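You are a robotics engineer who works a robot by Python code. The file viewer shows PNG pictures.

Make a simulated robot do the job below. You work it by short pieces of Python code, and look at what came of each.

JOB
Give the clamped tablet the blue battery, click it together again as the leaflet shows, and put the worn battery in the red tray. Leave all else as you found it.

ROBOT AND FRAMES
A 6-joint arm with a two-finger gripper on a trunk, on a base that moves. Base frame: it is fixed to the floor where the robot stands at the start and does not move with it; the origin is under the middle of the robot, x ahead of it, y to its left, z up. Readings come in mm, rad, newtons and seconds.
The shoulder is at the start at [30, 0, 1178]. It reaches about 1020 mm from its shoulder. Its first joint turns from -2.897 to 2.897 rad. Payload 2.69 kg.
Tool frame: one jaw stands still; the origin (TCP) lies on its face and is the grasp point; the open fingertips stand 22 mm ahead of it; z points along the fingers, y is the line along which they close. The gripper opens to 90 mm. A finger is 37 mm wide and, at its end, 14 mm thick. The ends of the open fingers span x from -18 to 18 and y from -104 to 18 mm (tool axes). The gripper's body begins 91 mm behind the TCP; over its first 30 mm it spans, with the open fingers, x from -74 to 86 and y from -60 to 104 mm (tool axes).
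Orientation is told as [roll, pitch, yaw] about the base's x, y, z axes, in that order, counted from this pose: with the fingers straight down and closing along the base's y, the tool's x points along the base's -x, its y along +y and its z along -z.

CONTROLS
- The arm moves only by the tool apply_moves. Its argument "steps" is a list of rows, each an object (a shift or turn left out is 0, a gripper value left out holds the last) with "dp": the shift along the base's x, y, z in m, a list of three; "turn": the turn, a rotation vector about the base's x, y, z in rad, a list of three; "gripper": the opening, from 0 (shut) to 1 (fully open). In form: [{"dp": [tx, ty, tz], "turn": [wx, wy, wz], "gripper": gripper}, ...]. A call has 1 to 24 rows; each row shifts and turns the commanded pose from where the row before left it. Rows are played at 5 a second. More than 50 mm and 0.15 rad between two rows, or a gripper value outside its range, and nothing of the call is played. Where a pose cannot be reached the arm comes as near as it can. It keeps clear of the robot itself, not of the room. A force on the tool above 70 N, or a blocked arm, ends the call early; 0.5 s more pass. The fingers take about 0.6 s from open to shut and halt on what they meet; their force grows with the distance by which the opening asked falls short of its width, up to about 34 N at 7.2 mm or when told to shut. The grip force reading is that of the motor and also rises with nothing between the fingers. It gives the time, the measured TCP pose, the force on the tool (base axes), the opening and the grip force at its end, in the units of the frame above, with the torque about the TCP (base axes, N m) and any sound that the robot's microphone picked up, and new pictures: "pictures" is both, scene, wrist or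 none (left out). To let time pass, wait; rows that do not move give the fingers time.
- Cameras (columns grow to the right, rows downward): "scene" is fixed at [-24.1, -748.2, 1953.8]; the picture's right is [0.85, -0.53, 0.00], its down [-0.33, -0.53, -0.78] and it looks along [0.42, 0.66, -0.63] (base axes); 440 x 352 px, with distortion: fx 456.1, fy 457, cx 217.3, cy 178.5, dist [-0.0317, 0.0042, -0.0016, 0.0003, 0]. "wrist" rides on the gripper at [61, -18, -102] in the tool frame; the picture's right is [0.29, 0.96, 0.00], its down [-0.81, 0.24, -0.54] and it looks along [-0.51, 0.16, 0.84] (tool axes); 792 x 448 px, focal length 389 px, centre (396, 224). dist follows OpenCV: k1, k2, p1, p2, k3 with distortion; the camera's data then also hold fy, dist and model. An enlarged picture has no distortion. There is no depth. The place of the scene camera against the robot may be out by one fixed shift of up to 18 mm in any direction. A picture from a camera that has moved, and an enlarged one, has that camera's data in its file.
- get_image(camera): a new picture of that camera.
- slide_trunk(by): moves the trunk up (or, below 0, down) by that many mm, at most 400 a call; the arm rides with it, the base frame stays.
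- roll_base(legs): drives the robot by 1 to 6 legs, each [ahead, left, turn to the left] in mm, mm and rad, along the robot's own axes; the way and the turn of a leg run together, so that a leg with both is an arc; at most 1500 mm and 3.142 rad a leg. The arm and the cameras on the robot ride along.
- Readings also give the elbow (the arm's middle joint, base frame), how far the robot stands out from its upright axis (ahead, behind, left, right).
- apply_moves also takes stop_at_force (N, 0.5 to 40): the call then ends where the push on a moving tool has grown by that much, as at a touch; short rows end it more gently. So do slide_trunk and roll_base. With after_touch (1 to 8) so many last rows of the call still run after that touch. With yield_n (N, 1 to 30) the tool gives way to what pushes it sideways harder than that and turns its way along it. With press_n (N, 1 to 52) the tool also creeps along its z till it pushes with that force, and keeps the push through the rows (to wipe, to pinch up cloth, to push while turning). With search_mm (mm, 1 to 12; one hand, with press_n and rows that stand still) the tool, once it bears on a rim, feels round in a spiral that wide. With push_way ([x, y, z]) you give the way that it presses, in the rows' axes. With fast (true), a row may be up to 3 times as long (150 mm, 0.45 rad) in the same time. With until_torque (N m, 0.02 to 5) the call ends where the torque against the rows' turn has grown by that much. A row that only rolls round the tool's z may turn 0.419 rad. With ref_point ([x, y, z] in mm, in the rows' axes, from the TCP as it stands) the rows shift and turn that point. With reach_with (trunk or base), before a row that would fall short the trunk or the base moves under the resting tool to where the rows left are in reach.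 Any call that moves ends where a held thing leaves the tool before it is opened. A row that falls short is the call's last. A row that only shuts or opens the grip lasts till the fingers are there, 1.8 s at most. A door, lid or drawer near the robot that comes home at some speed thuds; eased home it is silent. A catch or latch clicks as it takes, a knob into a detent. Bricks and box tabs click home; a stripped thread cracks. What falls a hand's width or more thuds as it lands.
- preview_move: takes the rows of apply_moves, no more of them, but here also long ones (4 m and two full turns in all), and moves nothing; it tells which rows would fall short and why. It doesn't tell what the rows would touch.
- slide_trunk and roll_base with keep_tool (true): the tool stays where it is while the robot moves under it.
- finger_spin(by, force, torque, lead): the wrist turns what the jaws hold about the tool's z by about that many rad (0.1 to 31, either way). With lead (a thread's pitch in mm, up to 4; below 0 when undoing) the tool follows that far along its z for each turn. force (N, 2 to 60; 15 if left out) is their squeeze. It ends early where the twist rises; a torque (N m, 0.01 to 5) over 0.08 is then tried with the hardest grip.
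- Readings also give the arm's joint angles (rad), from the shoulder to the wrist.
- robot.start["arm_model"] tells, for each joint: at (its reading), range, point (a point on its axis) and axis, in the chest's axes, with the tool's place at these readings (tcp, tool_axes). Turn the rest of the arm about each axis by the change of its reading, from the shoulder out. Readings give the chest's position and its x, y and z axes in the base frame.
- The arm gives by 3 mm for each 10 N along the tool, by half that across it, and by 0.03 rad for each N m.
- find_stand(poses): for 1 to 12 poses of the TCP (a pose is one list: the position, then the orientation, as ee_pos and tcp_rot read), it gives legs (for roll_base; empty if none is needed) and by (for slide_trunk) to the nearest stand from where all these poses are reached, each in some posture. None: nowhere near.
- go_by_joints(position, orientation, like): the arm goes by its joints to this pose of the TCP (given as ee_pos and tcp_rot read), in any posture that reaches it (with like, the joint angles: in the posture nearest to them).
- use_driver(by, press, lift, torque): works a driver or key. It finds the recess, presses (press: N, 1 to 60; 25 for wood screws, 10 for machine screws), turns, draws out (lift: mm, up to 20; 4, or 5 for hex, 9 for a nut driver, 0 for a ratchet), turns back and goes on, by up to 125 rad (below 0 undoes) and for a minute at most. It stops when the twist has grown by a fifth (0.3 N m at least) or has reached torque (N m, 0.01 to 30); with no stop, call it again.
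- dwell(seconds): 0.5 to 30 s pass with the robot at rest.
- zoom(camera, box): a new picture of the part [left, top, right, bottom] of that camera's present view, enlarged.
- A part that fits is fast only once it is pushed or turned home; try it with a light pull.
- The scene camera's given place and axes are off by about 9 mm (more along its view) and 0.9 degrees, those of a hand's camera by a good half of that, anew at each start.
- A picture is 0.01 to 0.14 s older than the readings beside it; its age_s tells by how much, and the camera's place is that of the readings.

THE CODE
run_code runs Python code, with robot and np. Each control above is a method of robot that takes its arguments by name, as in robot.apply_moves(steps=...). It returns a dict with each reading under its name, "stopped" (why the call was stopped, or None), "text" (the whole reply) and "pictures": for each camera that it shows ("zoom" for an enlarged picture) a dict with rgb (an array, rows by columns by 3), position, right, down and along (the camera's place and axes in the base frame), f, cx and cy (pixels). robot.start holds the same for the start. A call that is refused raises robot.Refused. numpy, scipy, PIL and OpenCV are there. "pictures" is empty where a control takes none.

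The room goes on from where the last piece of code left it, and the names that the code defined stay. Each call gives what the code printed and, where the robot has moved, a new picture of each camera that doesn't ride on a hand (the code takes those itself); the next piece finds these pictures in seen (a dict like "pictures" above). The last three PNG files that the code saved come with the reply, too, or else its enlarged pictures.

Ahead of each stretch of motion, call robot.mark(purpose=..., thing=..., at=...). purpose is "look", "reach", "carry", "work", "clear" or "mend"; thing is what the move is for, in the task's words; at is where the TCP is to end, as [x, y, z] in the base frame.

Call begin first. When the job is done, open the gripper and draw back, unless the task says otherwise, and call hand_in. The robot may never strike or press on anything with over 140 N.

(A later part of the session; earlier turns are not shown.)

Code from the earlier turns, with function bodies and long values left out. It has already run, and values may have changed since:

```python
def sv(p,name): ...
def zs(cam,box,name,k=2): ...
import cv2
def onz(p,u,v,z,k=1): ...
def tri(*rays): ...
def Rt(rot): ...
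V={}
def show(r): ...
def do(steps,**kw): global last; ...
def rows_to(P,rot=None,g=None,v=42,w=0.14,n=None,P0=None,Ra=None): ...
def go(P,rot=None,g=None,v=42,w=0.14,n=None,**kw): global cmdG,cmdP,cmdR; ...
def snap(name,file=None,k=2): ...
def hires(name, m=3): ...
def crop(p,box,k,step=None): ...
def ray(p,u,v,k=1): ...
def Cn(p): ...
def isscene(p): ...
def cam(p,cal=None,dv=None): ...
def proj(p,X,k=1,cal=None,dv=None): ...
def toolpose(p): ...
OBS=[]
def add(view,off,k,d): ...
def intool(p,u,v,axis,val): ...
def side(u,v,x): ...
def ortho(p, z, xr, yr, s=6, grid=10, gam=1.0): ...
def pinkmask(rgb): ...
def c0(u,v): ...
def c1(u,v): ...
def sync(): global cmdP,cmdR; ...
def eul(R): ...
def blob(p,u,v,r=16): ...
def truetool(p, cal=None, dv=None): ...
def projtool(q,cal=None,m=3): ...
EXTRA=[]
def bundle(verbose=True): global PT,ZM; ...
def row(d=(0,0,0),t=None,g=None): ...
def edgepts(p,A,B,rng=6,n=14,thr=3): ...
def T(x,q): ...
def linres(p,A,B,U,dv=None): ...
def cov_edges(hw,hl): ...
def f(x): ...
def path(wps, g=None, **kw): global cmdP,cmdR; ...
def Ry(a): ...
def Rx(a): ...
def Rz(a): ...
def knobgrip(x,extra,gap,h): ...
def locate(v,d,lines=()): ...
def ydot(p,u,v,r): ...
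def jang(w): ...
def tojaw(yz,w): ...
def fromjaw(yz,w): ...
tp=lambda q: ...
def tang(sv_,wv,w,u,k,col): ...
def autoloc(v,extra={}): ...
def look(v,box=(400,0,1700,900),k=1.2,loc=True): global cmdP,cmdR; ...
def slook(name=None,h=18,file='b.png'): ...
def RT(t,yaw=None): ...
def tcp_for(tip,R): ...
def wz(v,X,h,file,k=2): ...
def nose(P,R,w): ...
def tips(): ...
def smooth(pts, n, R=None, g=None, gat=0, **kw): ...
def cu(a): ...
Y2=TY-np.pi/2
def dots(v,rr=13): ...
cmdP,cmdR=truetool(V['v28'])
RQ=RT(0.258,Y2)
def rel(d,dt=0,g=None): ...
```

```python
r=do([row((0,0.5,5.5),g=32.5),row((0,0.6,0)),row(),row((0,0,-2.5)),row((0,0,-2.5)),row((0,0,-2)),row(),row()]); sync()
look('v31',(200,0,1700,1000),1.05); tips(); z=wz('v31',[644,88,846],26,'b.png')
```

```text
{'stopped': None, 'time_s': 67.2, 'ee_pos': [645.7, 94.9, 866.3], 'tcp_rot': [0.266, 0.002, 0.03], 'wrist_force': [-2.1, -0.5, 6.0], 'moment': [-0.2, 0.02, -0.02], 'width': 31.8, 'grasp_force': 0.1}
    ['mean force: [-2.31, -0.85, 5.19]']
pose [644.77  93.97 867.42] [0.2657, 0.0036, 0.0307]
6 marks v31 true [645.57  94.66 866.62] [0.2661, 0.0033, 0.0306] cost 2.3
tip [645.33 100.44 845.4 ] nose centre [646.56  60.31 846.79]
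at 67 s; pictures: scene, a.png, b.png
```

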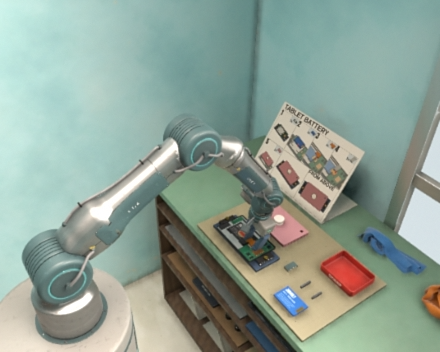

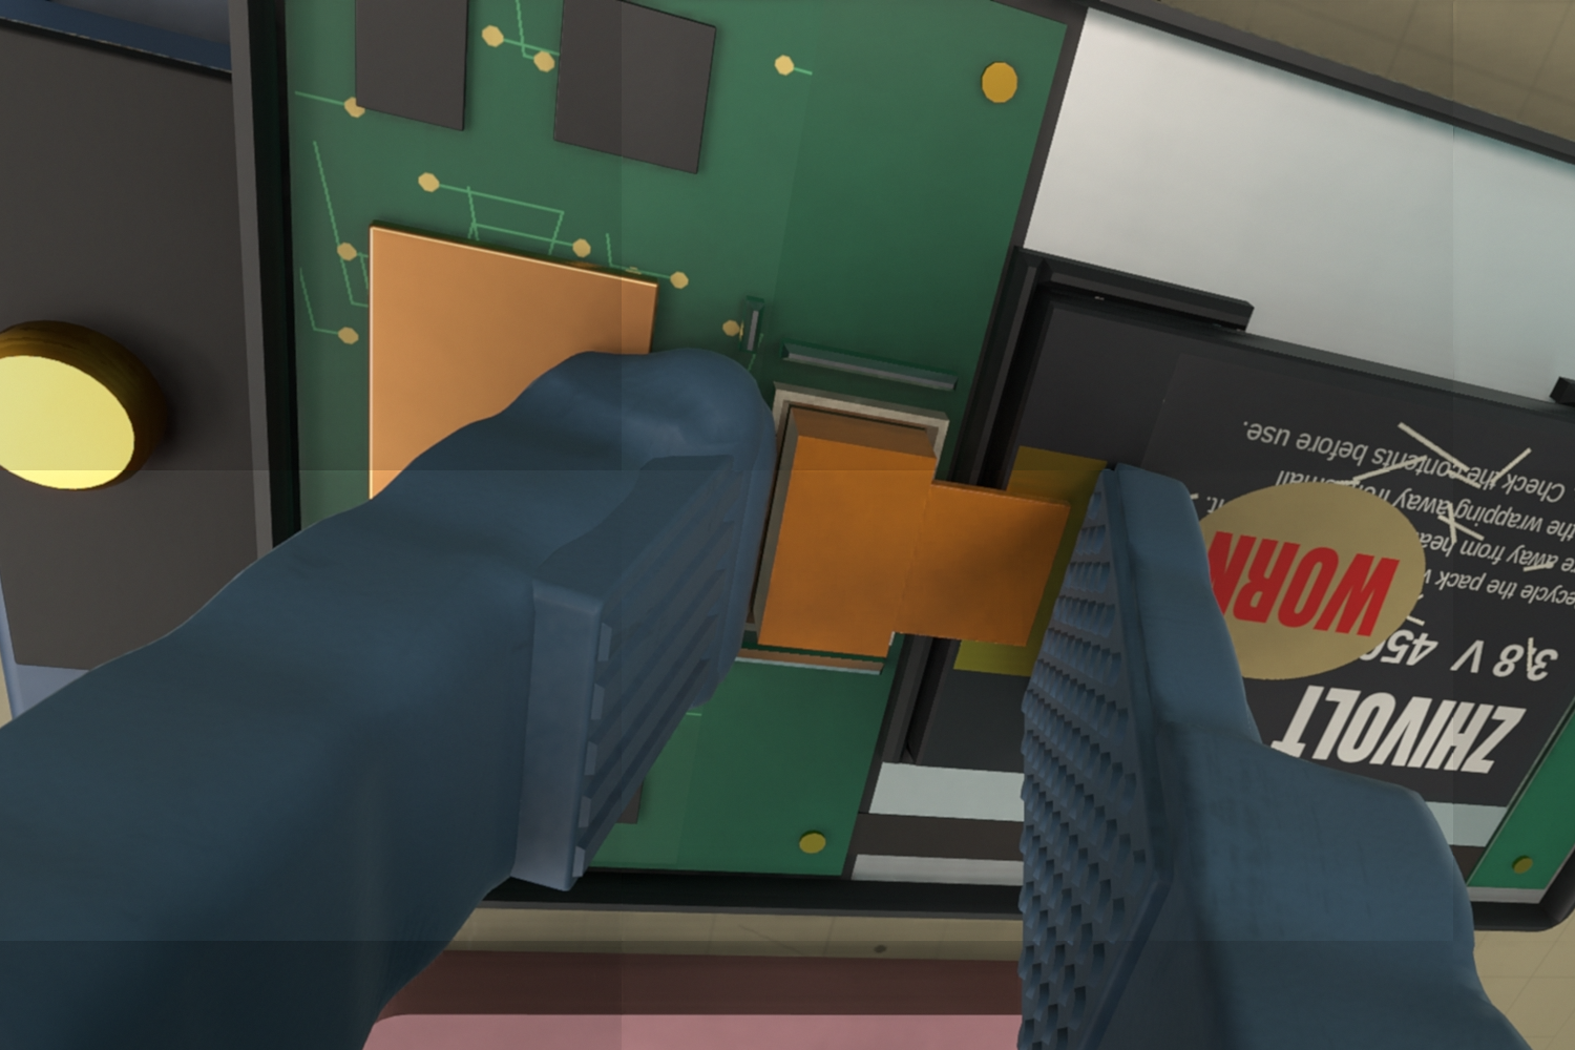

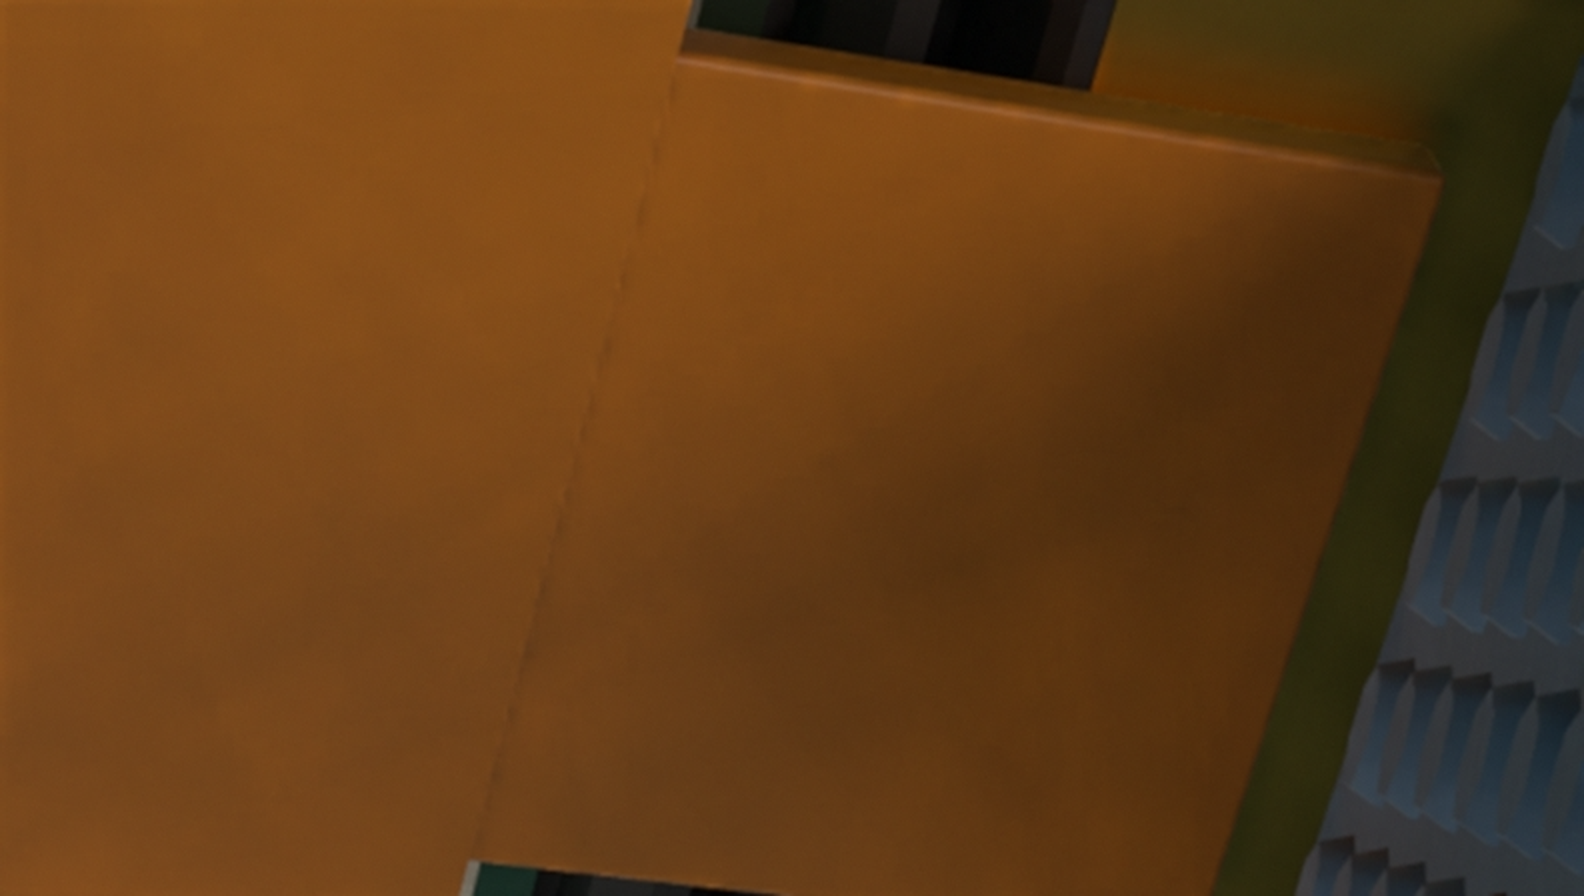

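```python
r=do([row((-0.4,-1.0,-0.5)),row((0,-0.6,0),g=27.6),row(),row(),row(),row()]); sync()
look('v32',(200,0,1700,1000),1.05); tips(); slook(h=13)
```

```text
{'stopped': None, 'time_s': 68.5, 'ee_pos': [646.5, 93.7, 866.5], 'tcp_rot': [0.269, -0.003, 0.032], 'wrist_force': [1.8, -0.1, 3.1], 'moment': [-0.07, 0.0, 0.02], 'width': 28.1, 'grasp_force': 1.1}
    ['mean force: [1.46, 0.54, 3.3]', 'heard: pop']
pose [646.06  94.26 866.25] [0.2699, -0.0036, 0.0303]
7 marks v32 true [645.41  93.65 865.96] [0.2696, -0.0031, 0.0301] cost 1.1
tip [645.3   99.51 844.76] nose centre [646.4   62.84 847.32]
at 69 s; pictures: scene, a.png, b.png
```

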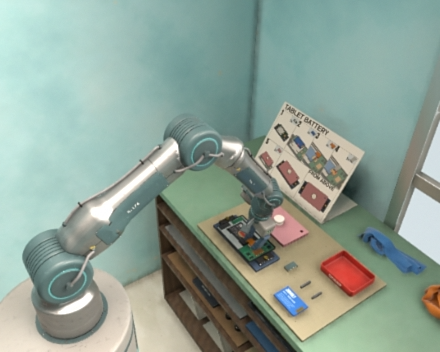

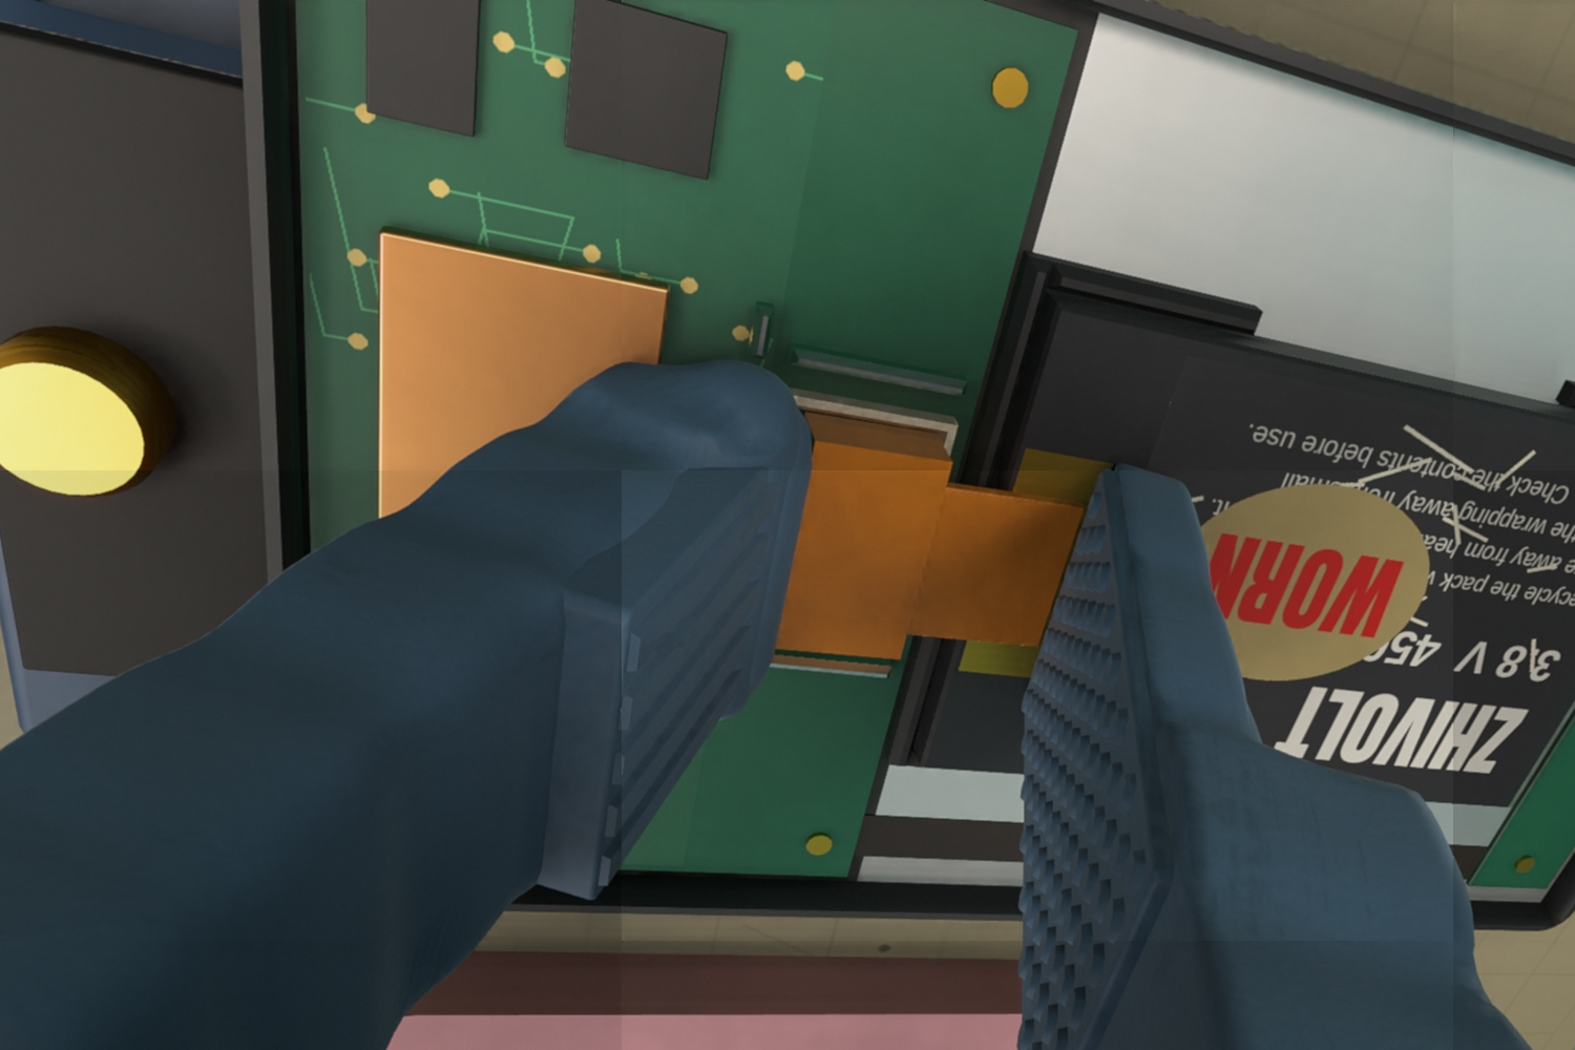

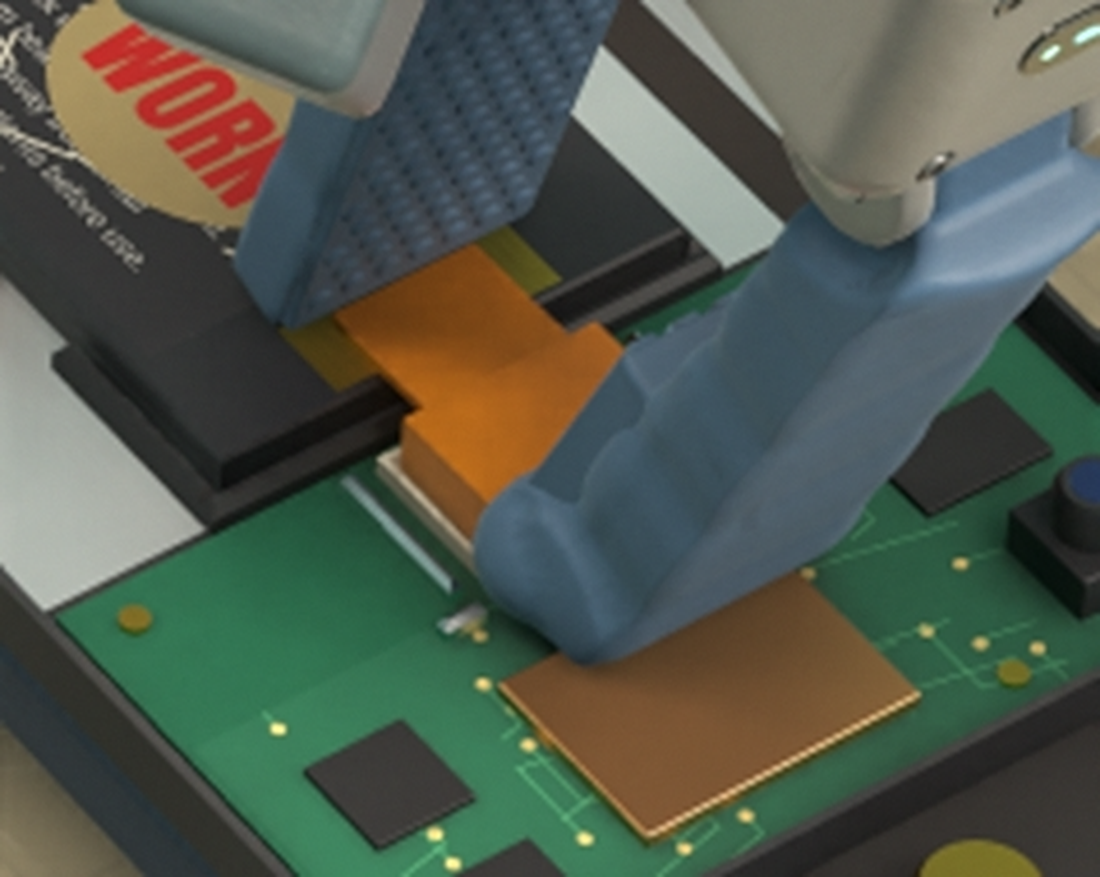

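```python
robot.mark(purpose='work',thing='orange battery plug',at=[645.4,93.7,874])
r=do([row((0,0,1.5)),row((0,0,1.5)),row((0,0,2)),row((0,0,2)),row((0,0,3))]); sync()
look('v33',(200,0,1700,1000),1.05); tips(); slook('z33',h=13)
```

```text
{'stopped': None, 'time_s': 69.9, 'ee_pos': [646.4, 93.1, 874.3], 'tcp_rot': [0.271, -0.001, 0.032], 'wrist_force': [0.1, 0.3, -0.8], 'moment': [-0.01, 0.0, -0.03], 'width': 28.1, 'grasp_force': 1.5}
pose [647.09  92.92 874.53] [0.2712, -0.0023, 0.0311]
7 marks v33 true [645.05  93.37 874.02] [0.2716, -0.0012, 0.0308] cost 4.8
tip [644.9   99.26 852.82] nose centre [646.03  62.59 855.31]
at 70 s; pictures: scene, a.png, b.png
```

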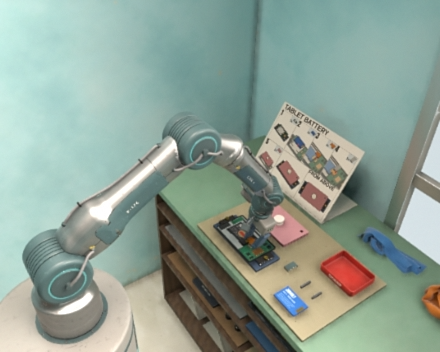

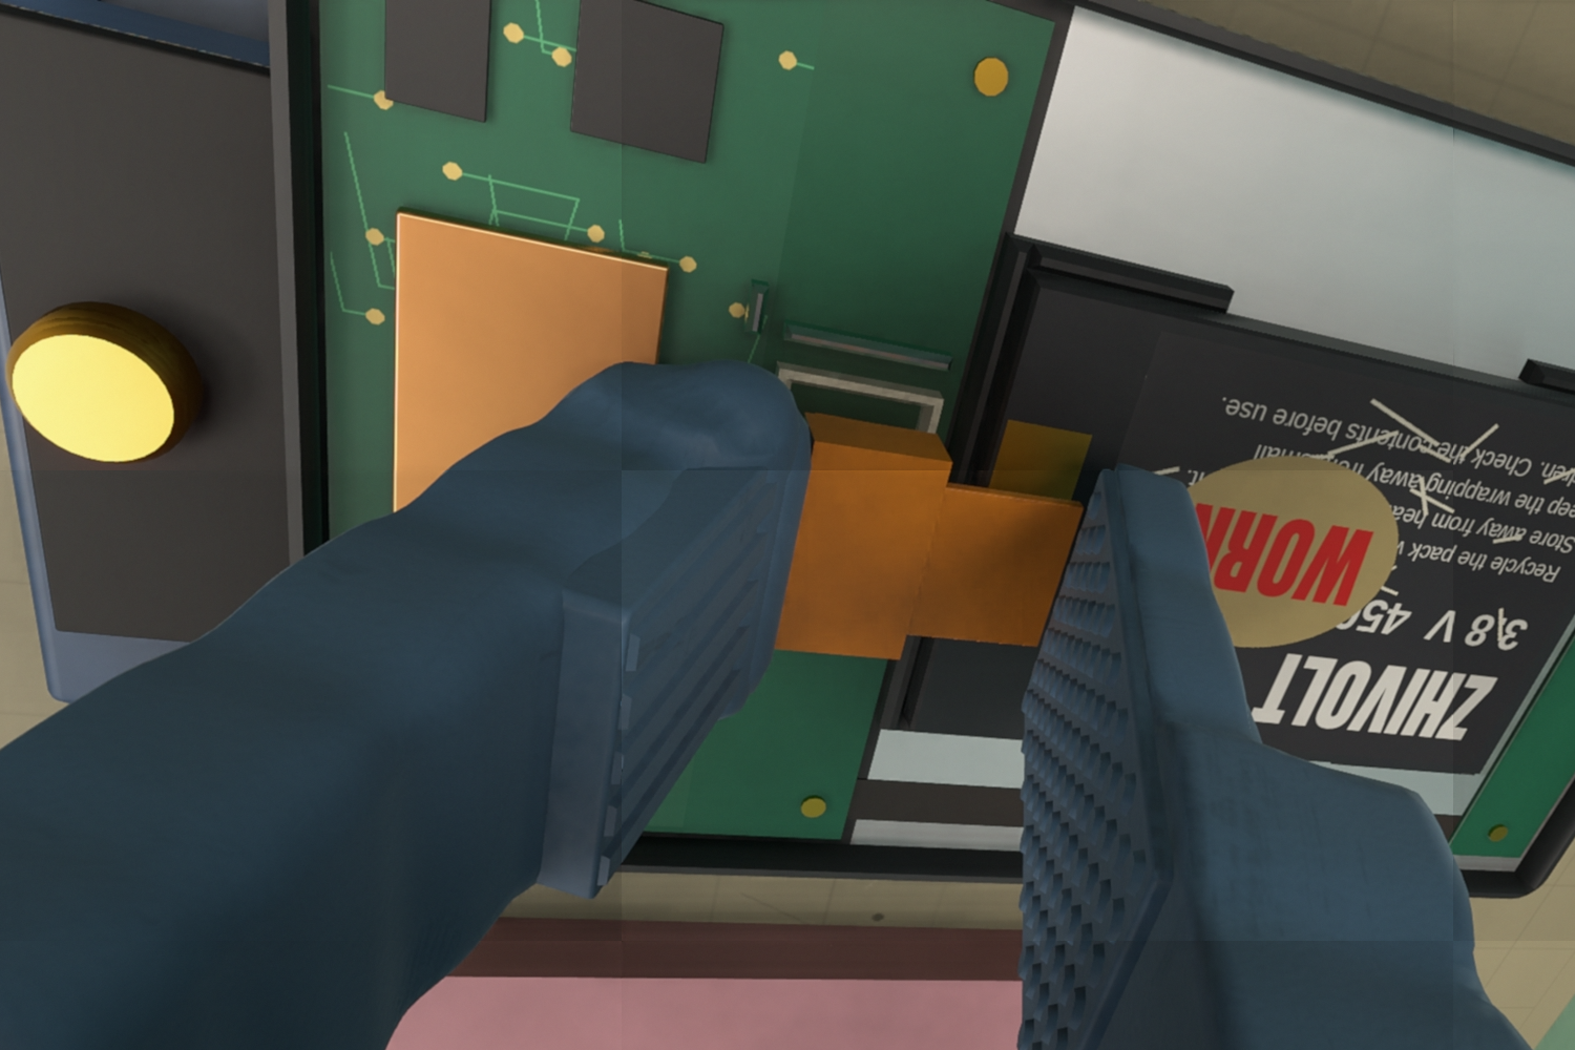

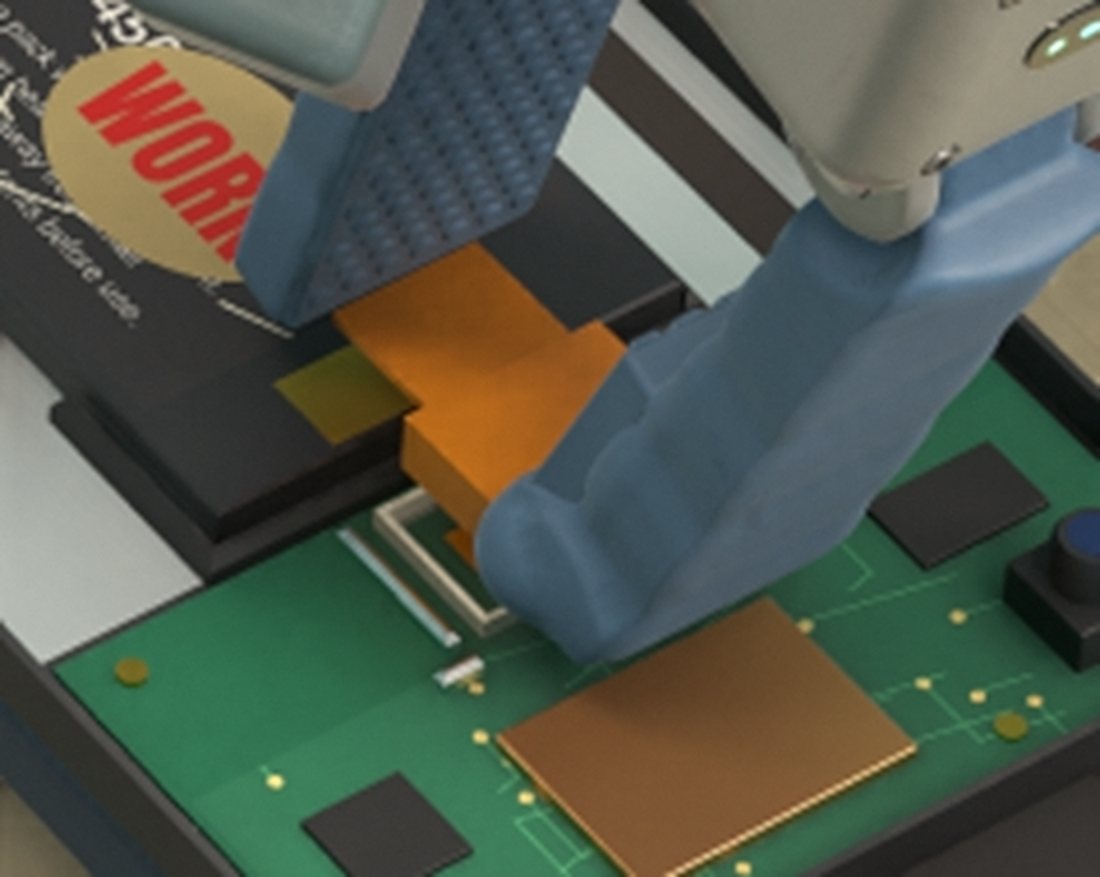

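```python
PL_SEAT=truetool(V['v32'])
robot.mark(purpose='carry',thing='orange battery plug',at=[630,-42,838.3])
r=smooth([[645,93,900],[630,-55,915],[630,-42,845]],14)
if not r['stopped']:
    r=do([row((0,0,-1.5))]*8,stop_at_force=2); sync()
look('v34',(200,0,1700,1000),1.05,loc=False); slook('z34',18); tips()
V['zT4']=zs('scene',[215,208,275,258],'c.png',2.5)
```

```text
{'stopped': None, 'time_s': 73.5, 'ee_pos': [630.9, -43.1, 845.7], 'tcp_rot': [0.273, -0.003, 0.034], 'wrist_force': [0.6, 0.1, 0.3], 'moment': [-0.04, 0.01, 0.0], 'width': 28.1, 'grasp_force': 1.5}
pose [630.9  -43.13 845.47] [0.2713, -0.0029, 0.0299]
{'stopped': "stopped in row 7: the force on the tool changed by as much as was asked; the commanded pose now lies on the row's line, as far along as the tool got", 'time_s': 75.3, 'ee_pos': [628.6, -42.8, 836.8], 'tcp_rot': [0.271, -0.003, 0.034], 'wrist_force': [-0.7, 0.8, 1.6], 'moment': [0.01, 0.01, -0.04], 'width': 28.1, 'grasp_force': 1.3}
    ["stopped in row 7: the force on the tool changed by as much as was asked; the commanded pose now lies on the row's line, as far along as the tool got"]
pose [628.66 -40.86 838.4 ] [0.2725, -0.0009, 0.0311]
tip [628.48 -35.93 816.41] nose centre [629.67 -72.6  818.89]
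at 75 s; pictures: scene, a.png, b.png, c.png
```

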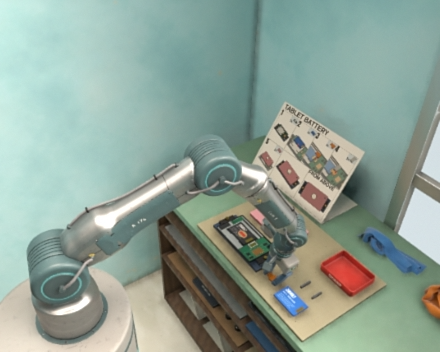

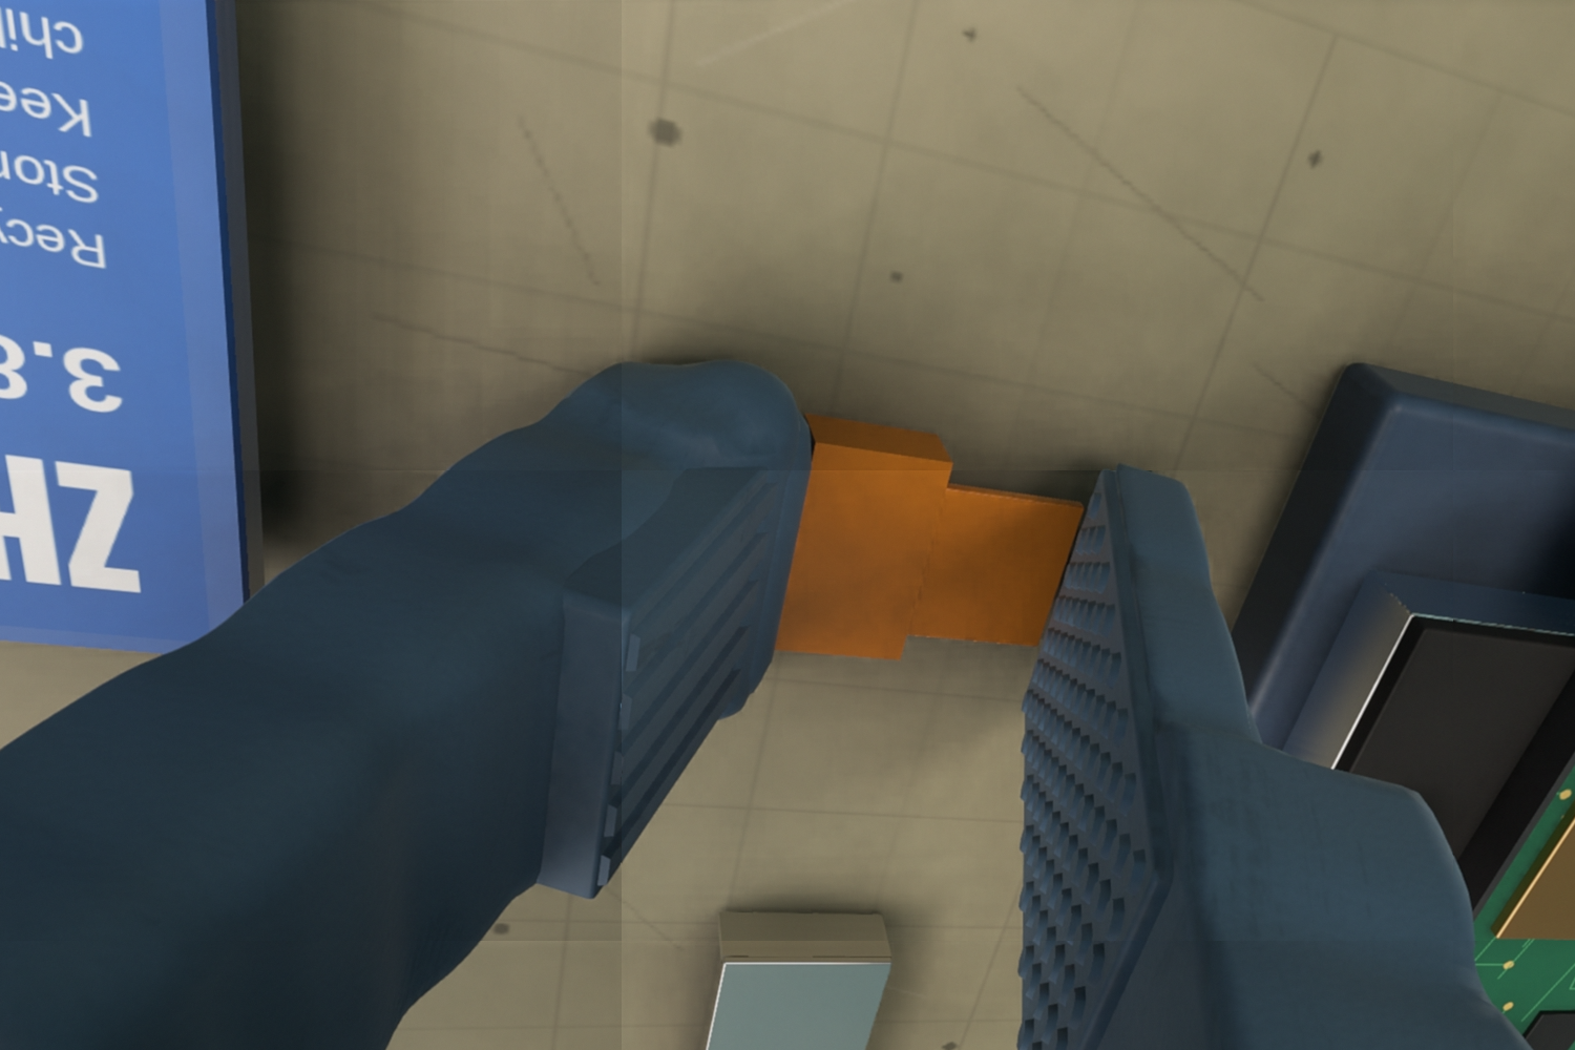

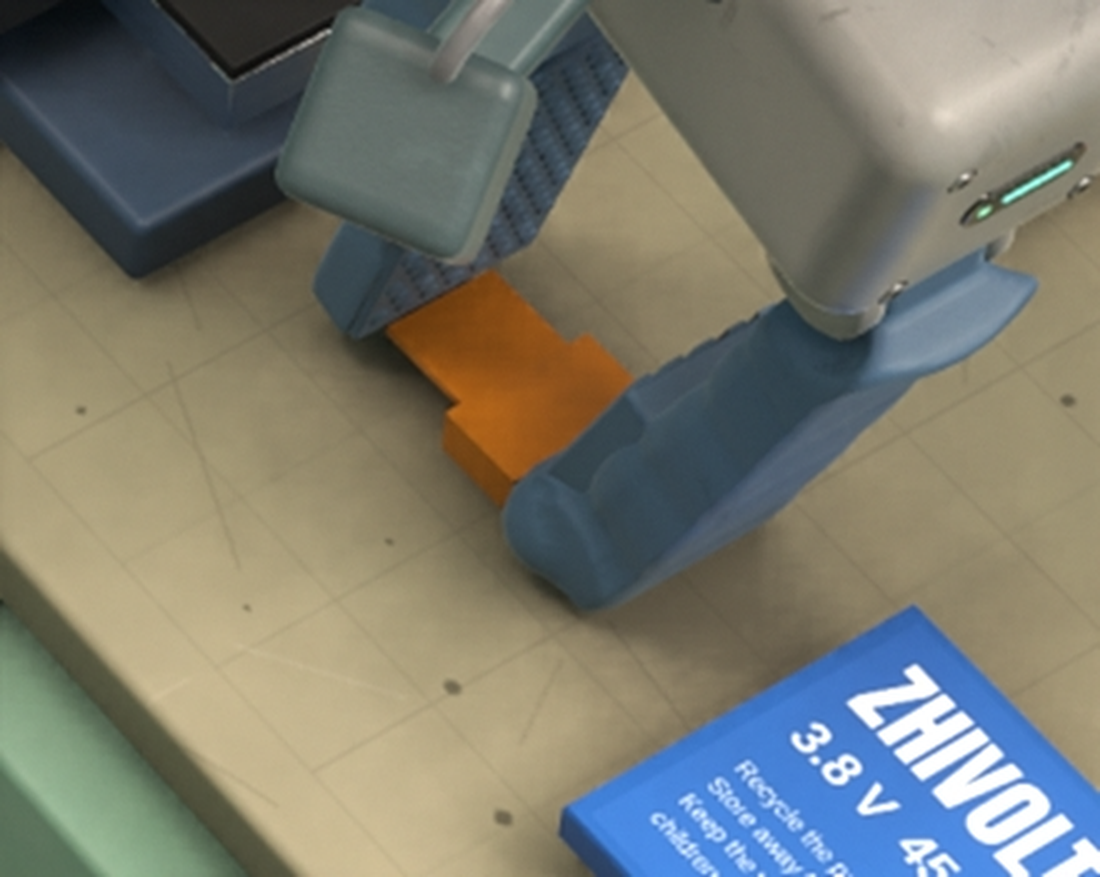

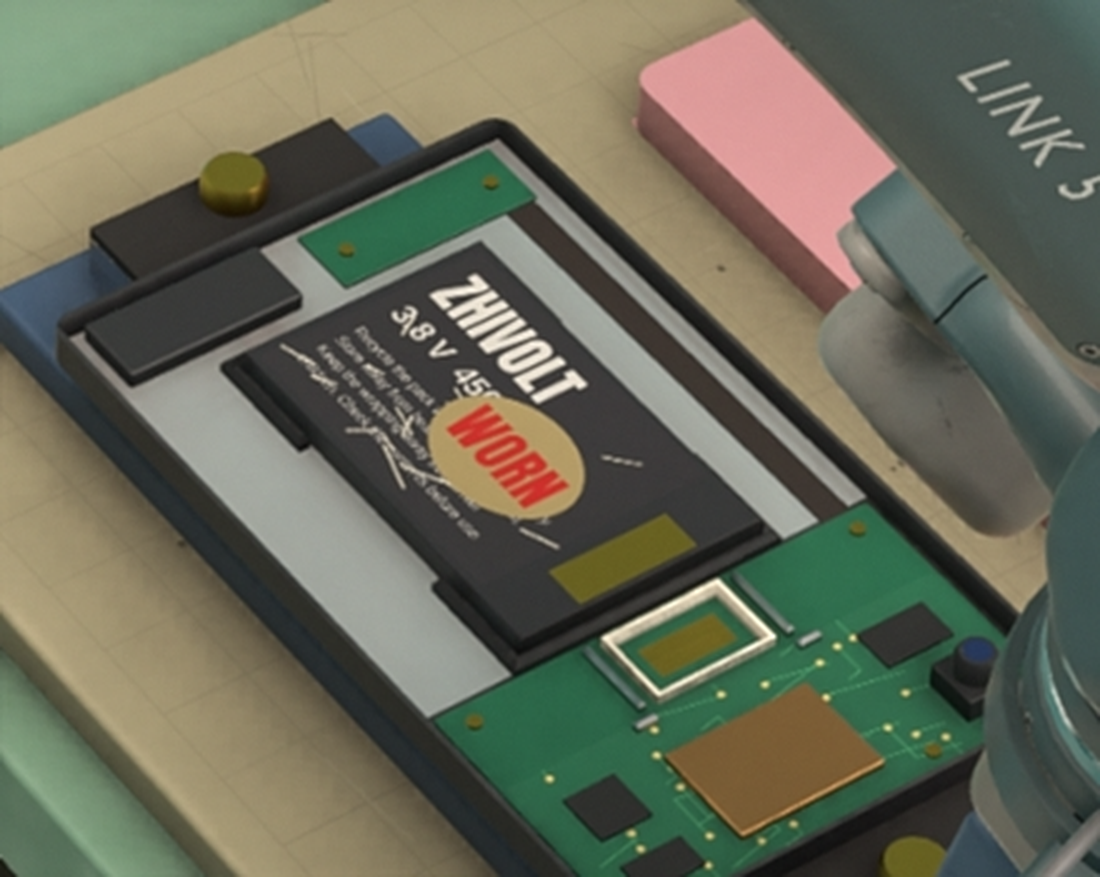

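```python
PL_PARK=(cmdP.copy(),cmdR.copy())
robot.mark(purpose='clear',thing='orange battery plug',at=[629,-41,852])
r=do([row(g=32.3),row((0,0.3,0.8)),row((0,0.7,1.5)),row((0,0.3,12))]); sync()
snap('v35','c.png')
for t in(0.08,0.10,0.12):
    R=RT(t); P=tcp_for([614.2,135.4,839.3],R); print(t,P,[nose(P,R,w) for w in(61,56)])
RB=RT(0.10)
robot.mark(purpose='reach',thing='worn battery',at=[616.4,135.4,861])
r=smooth([[629,-41,905],[614,110,925],tcp_for([612.5,135.4,856],RB)],16,RB,g=61,gat=3)
look('v36',loc=False); slook(h=22); tips()
```

```text
{'stopped': None, 'time_s': 76.9, 'ee_pos': [630.7, -40.6, 851.0], 'tcp_rot': [0.273, -0.001, 0.034], 'wrist_force': [-0.2, 0.2, 0.4], 'moment': [0.0, 0.01, -0.03], 'width': 32.1, 'grasp_force': 0.0}
pose [631.01 -40.13 850.2 ] [0.271, -0.0003, 0.0289]
0.08 [615.96 135.46 861.23] [array([682.18, 137.64, 848.21]), array([677.25, 137.48, 847.55])]
0.1 [616.4  135.47 861.19] [array([682.34, 137.65, 846.85]), array([677.4 , 137.49, 846.29])]
0.12 [616.83 135.49 861.14] [array([682.48, 137.65, 845.48]), array([677.53, 137.49, 845.02])]
{'stopped': None, 'time_s': 81.2, 'ee_pos': [614.6, 134.9, 882.2], 'tcp_rot': [0.1, 0.002, 1.606], 'wrist_force': [0.0, -0.5, 0.4], 'moment': [-0.01, 0.02, 0.0], 'width': 61.2, 'grasp_force': 0.2}
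pose [615.29 136.27 880.64] [0.1025, 0.0023, 1.6047]
tip [612.72 135.46 859.54] nose centre [681.06 137.84 867.03]
at 81 s; pictures: scene, c.png, a.png, b.png
```

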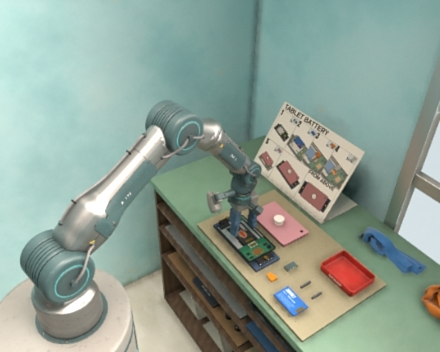

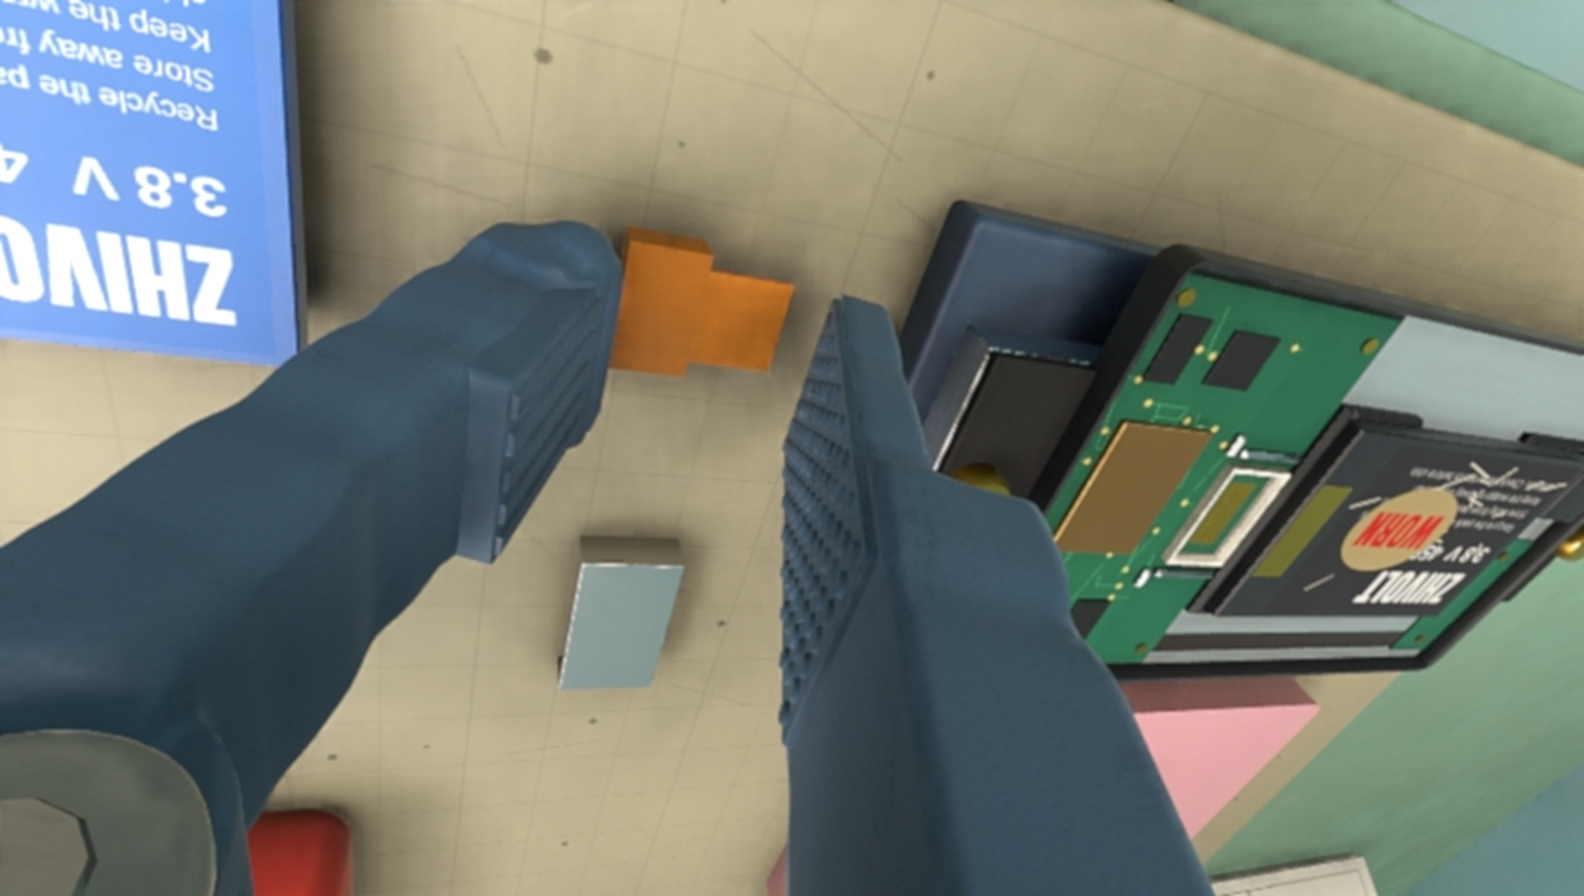

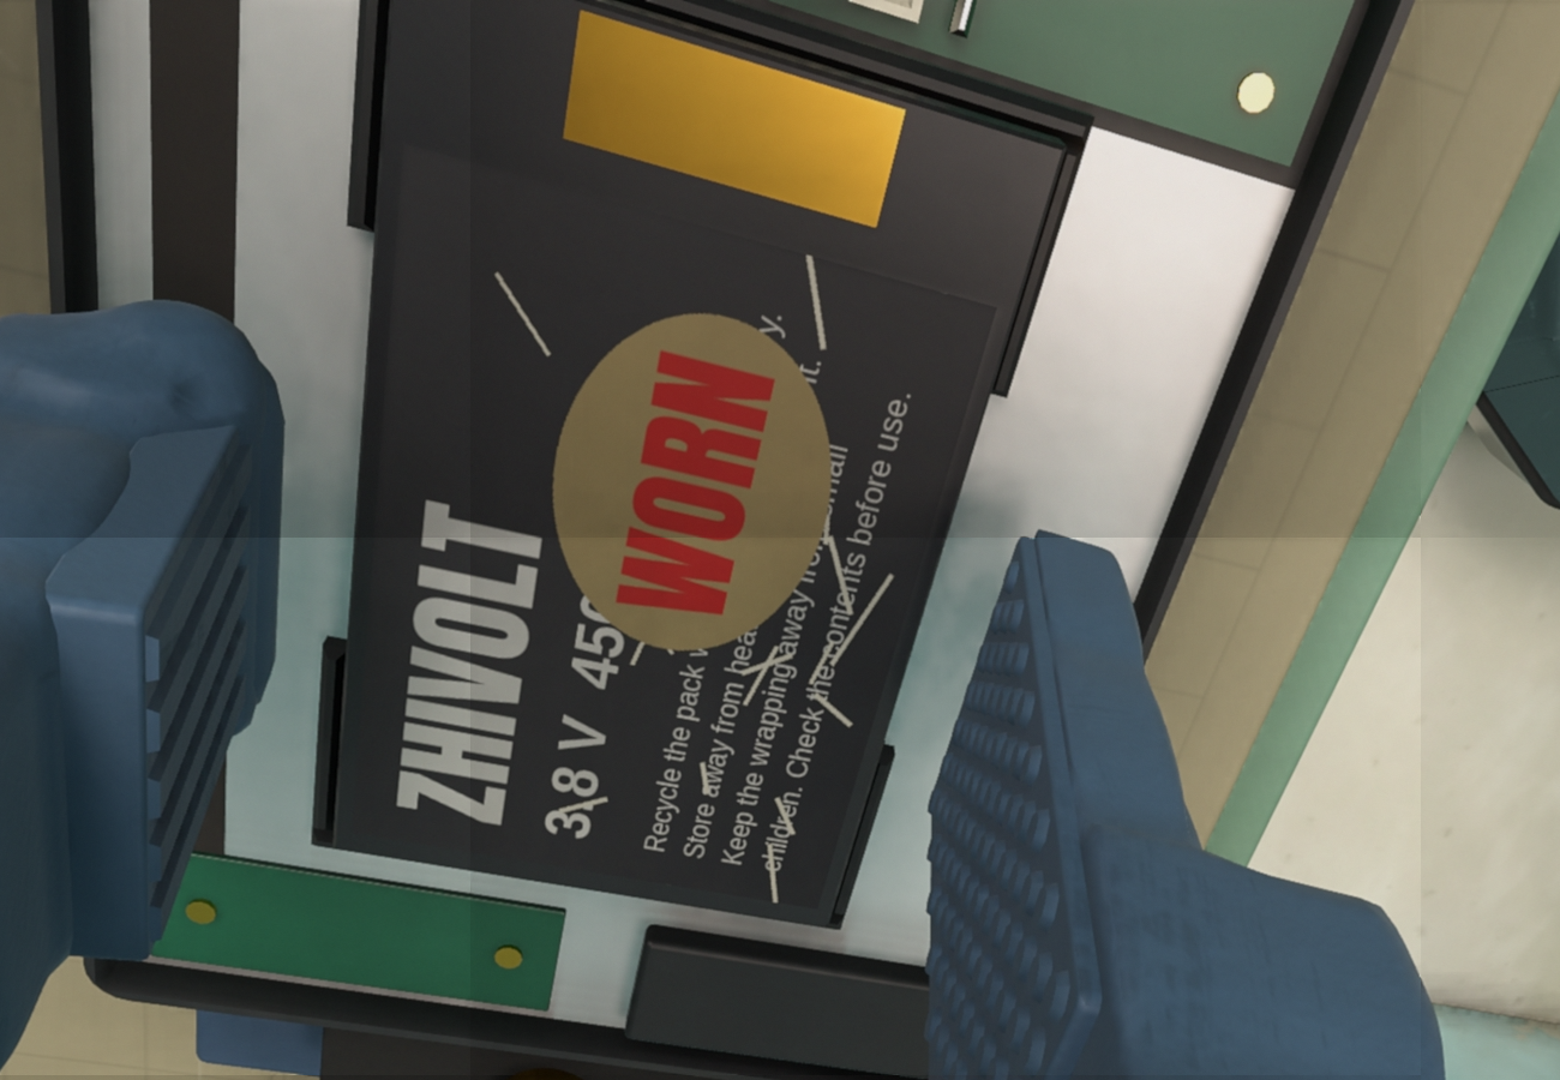

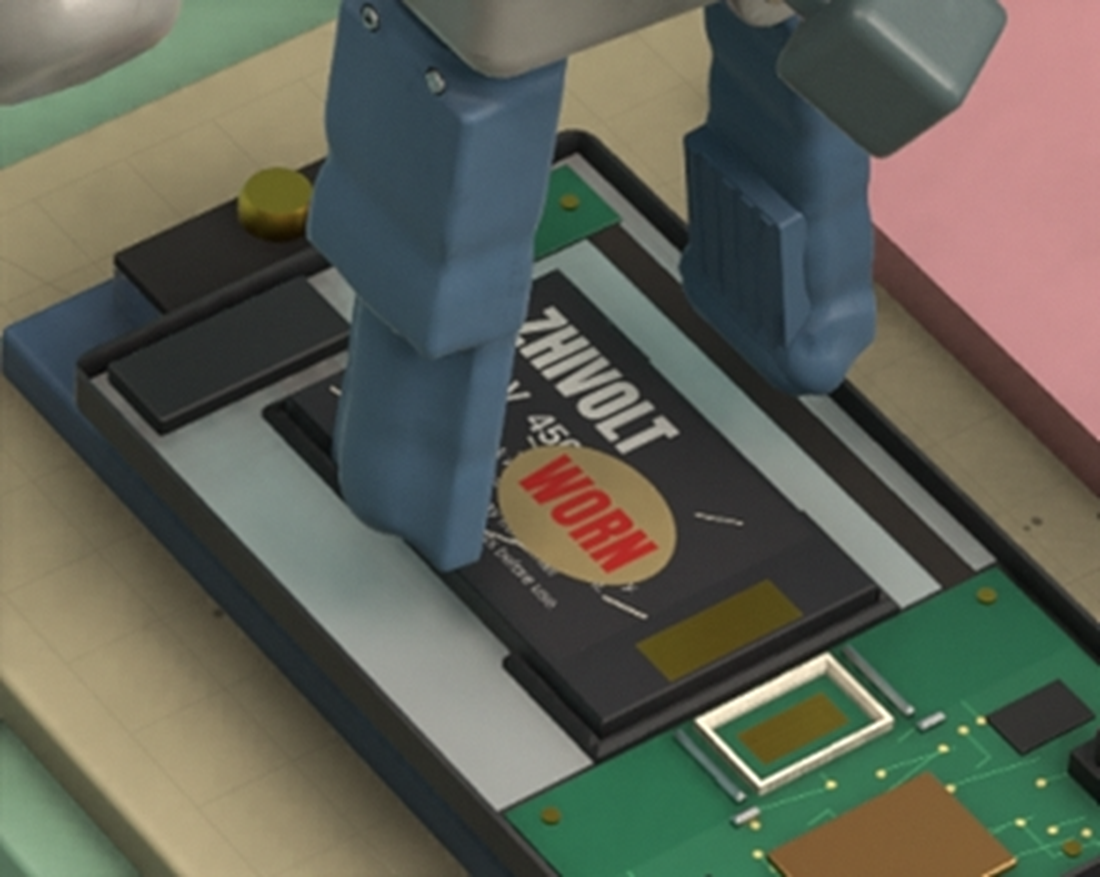

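```python
OBS[:]=[o for o in OBS if o[1] not in('bA','bB')]
EXTRA[:]=[lambda pt,zm:[(pt['p%d'%i][2]-pt['p1'][2])/.15 for i in range(2,21)]+[(pt[n][2]-pt['hA'][2])/.1 for n in('hB','hC','hD')]+[(pt[n][2]-pt['gA'][2])/.2 for n in('gB','bC','bD')]]
add('v36',(400,0),1.2,dict(m3=(1256,92),m2=(508,958),m4=(200,912),gA=(563,138),gB=(877,228),bC=(829,924),bD=(334,847)))
add('zT4',(0,0),2.5,dict(m2=(347,249),m4=(491,182),m1=(857,528),m3=(474,721),gA=(666,513),gB=(550,573)))
bundle(False)
for n in 'gA gB bC bD m1 m2 m3 m4 p1 hA qB'.split(): print(n,PT[n],[(v,(proj(V[v],PT[n])-u).round(1).tolist()) for v,m,u in OBS if m==n])
cmdP,cmdR=truetool(V['v36']); print(cmdP,eul(cmdR)); tips()
for z in(837.5,838.5,839.5): print(z,[onz(V['v36'],*cu(u),z) for u in[(239,10),(235,300)]],[onz(V['zT4'],*u,z,2.5) for u in[(819,517),(508,213)]])
print('batt',[onz(V['v36'],*cu(u),845.2) for u in[(372,260),(348,620),(985,420),(890,730),(1063,148)]])
print('guides',[onz(V['v36'],*cu(u),841.5) for u in[(350,226),(326,640),(1005,396),(893,748)]])
print('wall',[onz(V['v36'],*cu(u),843.5) for u in[(52,100),(42,100),(1290,255)]])
```

```text
cost 52.2 w [-1.75  1.27  0.25] [ 0.38 -1.14  6.77] sd [0.41 0.39 0.83] [1.44 1.52 1.78] s [-1.3  -2.26 -2.42] [  6.41   3.69 -14.22] zm.. [812.44  14.49 -45.14   1.53] 0.7943493990756196
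gA [658.12 102.57 845.35] [('v12', [0.0, 0.3]), ('zT3', [0.2, -0.3]), ('v11', [-1.0, -0.1]), ('v28', [-1.2, -0.3]), ('v18', [0.1, -0.1]), ('v14', [0.3, 0.5]), ('v36', [0.8, -0.3]), ('zT4', [0.1, -0.8])]
gB [630.11 101.6  845.34] [('v12', [0.5, -0.6]), ('zT3', [-0.1, -0.2]), ('v28', [0.5, -0.2]), ('v18', [0.3, -0.1]), ('v14', [-0.4, -0.5]), ('v36', [-0.1, -0.3]), ('zT4', [-0.2, -1.6])]
bC [612.69 180.86 845.28] [('v11', [1.4, -0.7]), ('zT2', [-2.0, 0.4]), ('v36', [-2.3, 0.7])]
bD [669.8  183.04 845.29] [('v11', [0.0, 0.5]), ('zT2', [-0.1, -0.8]), ('v36', [0.1, -0.7])]
m1 [690.6   83.81 840.22] [('v11', [0.2, -0.7]), ('zT3', [0.2, 0.1]), ('v28', [1.3, -0.3]), ('zT4', [0.3, -0.4])]
m2 [648.78 199.38 840.1 ] [('v11', [-0.3, 0.2]), ('zT2', [0.2, 0.2]), ('v36', [0.6, 0.1]), ('zT4', [0.4, -0.1])]
m3 [599.05  80.85 839.51] [('v28', [0.1, 0.5]), ('zT3', [0.3, 0.7]), ('v36', [0.6, 0.5]), ('zT4', [0.3, 0.1])]
m4 [685.01 201.45 839.09] [('v36', [0.0, -0.0]), ('zT4', [-0.0, -0.0])]
p1 [672.92  31.86 839.46] [('v12', [-0.0, -0.0]), ('zT3', [-0.2, -0.0]), ('v14', [0.0, -0.0]), ('v18', [-0.1, -0.0])]
hA [665.68  65.93 848.95] [('v12', [0.1, 0.3]), ('zT3', [0.6, -0.0]), ('v14', [0.2, 0.1])]
qB [633.5   68.6  847.33] [('v28', [0.4, 0.5]), ('v18', [0.4, -0.2]), ('zP', [-0.0, 0.4])]
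[614.27 136.01 880.61] [0.1041, 0.0028, 1.6029]
tip [611.99 135.87 858.73] nose centre [680.36 138.09 866.02]
837.5 [array([686.62, 102.27, 837.5 ]), array([685.58, 127.17, 837.5 ])] [array([687.47,  91.88, 837.5 ]), array([683.84, 193.5 , 837.5 ])]
838.5 [array([686.33, 102.1 , 838.5 ]), array([685.31, 126.83, 838.5 ])] [array([686.84,  91.13, 838.5 ]), array([683.21, 192.65, 838.5 ])]
839.5 [array([686.05, 101.93, 839.5 ]), array([685.03, 126.48, 839.5 ])] [array([686.2 ,  90.38, 839.5 ]), array([682.58, 191.81, 839.5 ])]
batt [array([672.45, 117.56, 845.2 ]), array([671.06, 154.05, 845.2 ]), array([614.61, 115.7 , 845.2 ]), array([613.25, 152.29, 845.2 ]), array([616.04,  90.21, 845.2 ])]
guides [array([675.31, 116.22, 841.5 ]), array([673.67, 159.1 , 841.5 ]), array([612.61, 113.82, 841.5 ]), array([611.29, 156.57, 841.5 ])]
wall [array([698.88, 112.67, 843.5 ]), array([699.64, 112.91, 843.5 ]), array([591.12,  92.55, 843.5 ])]
at 81 s; pictures: none, as the robot has not moved
```

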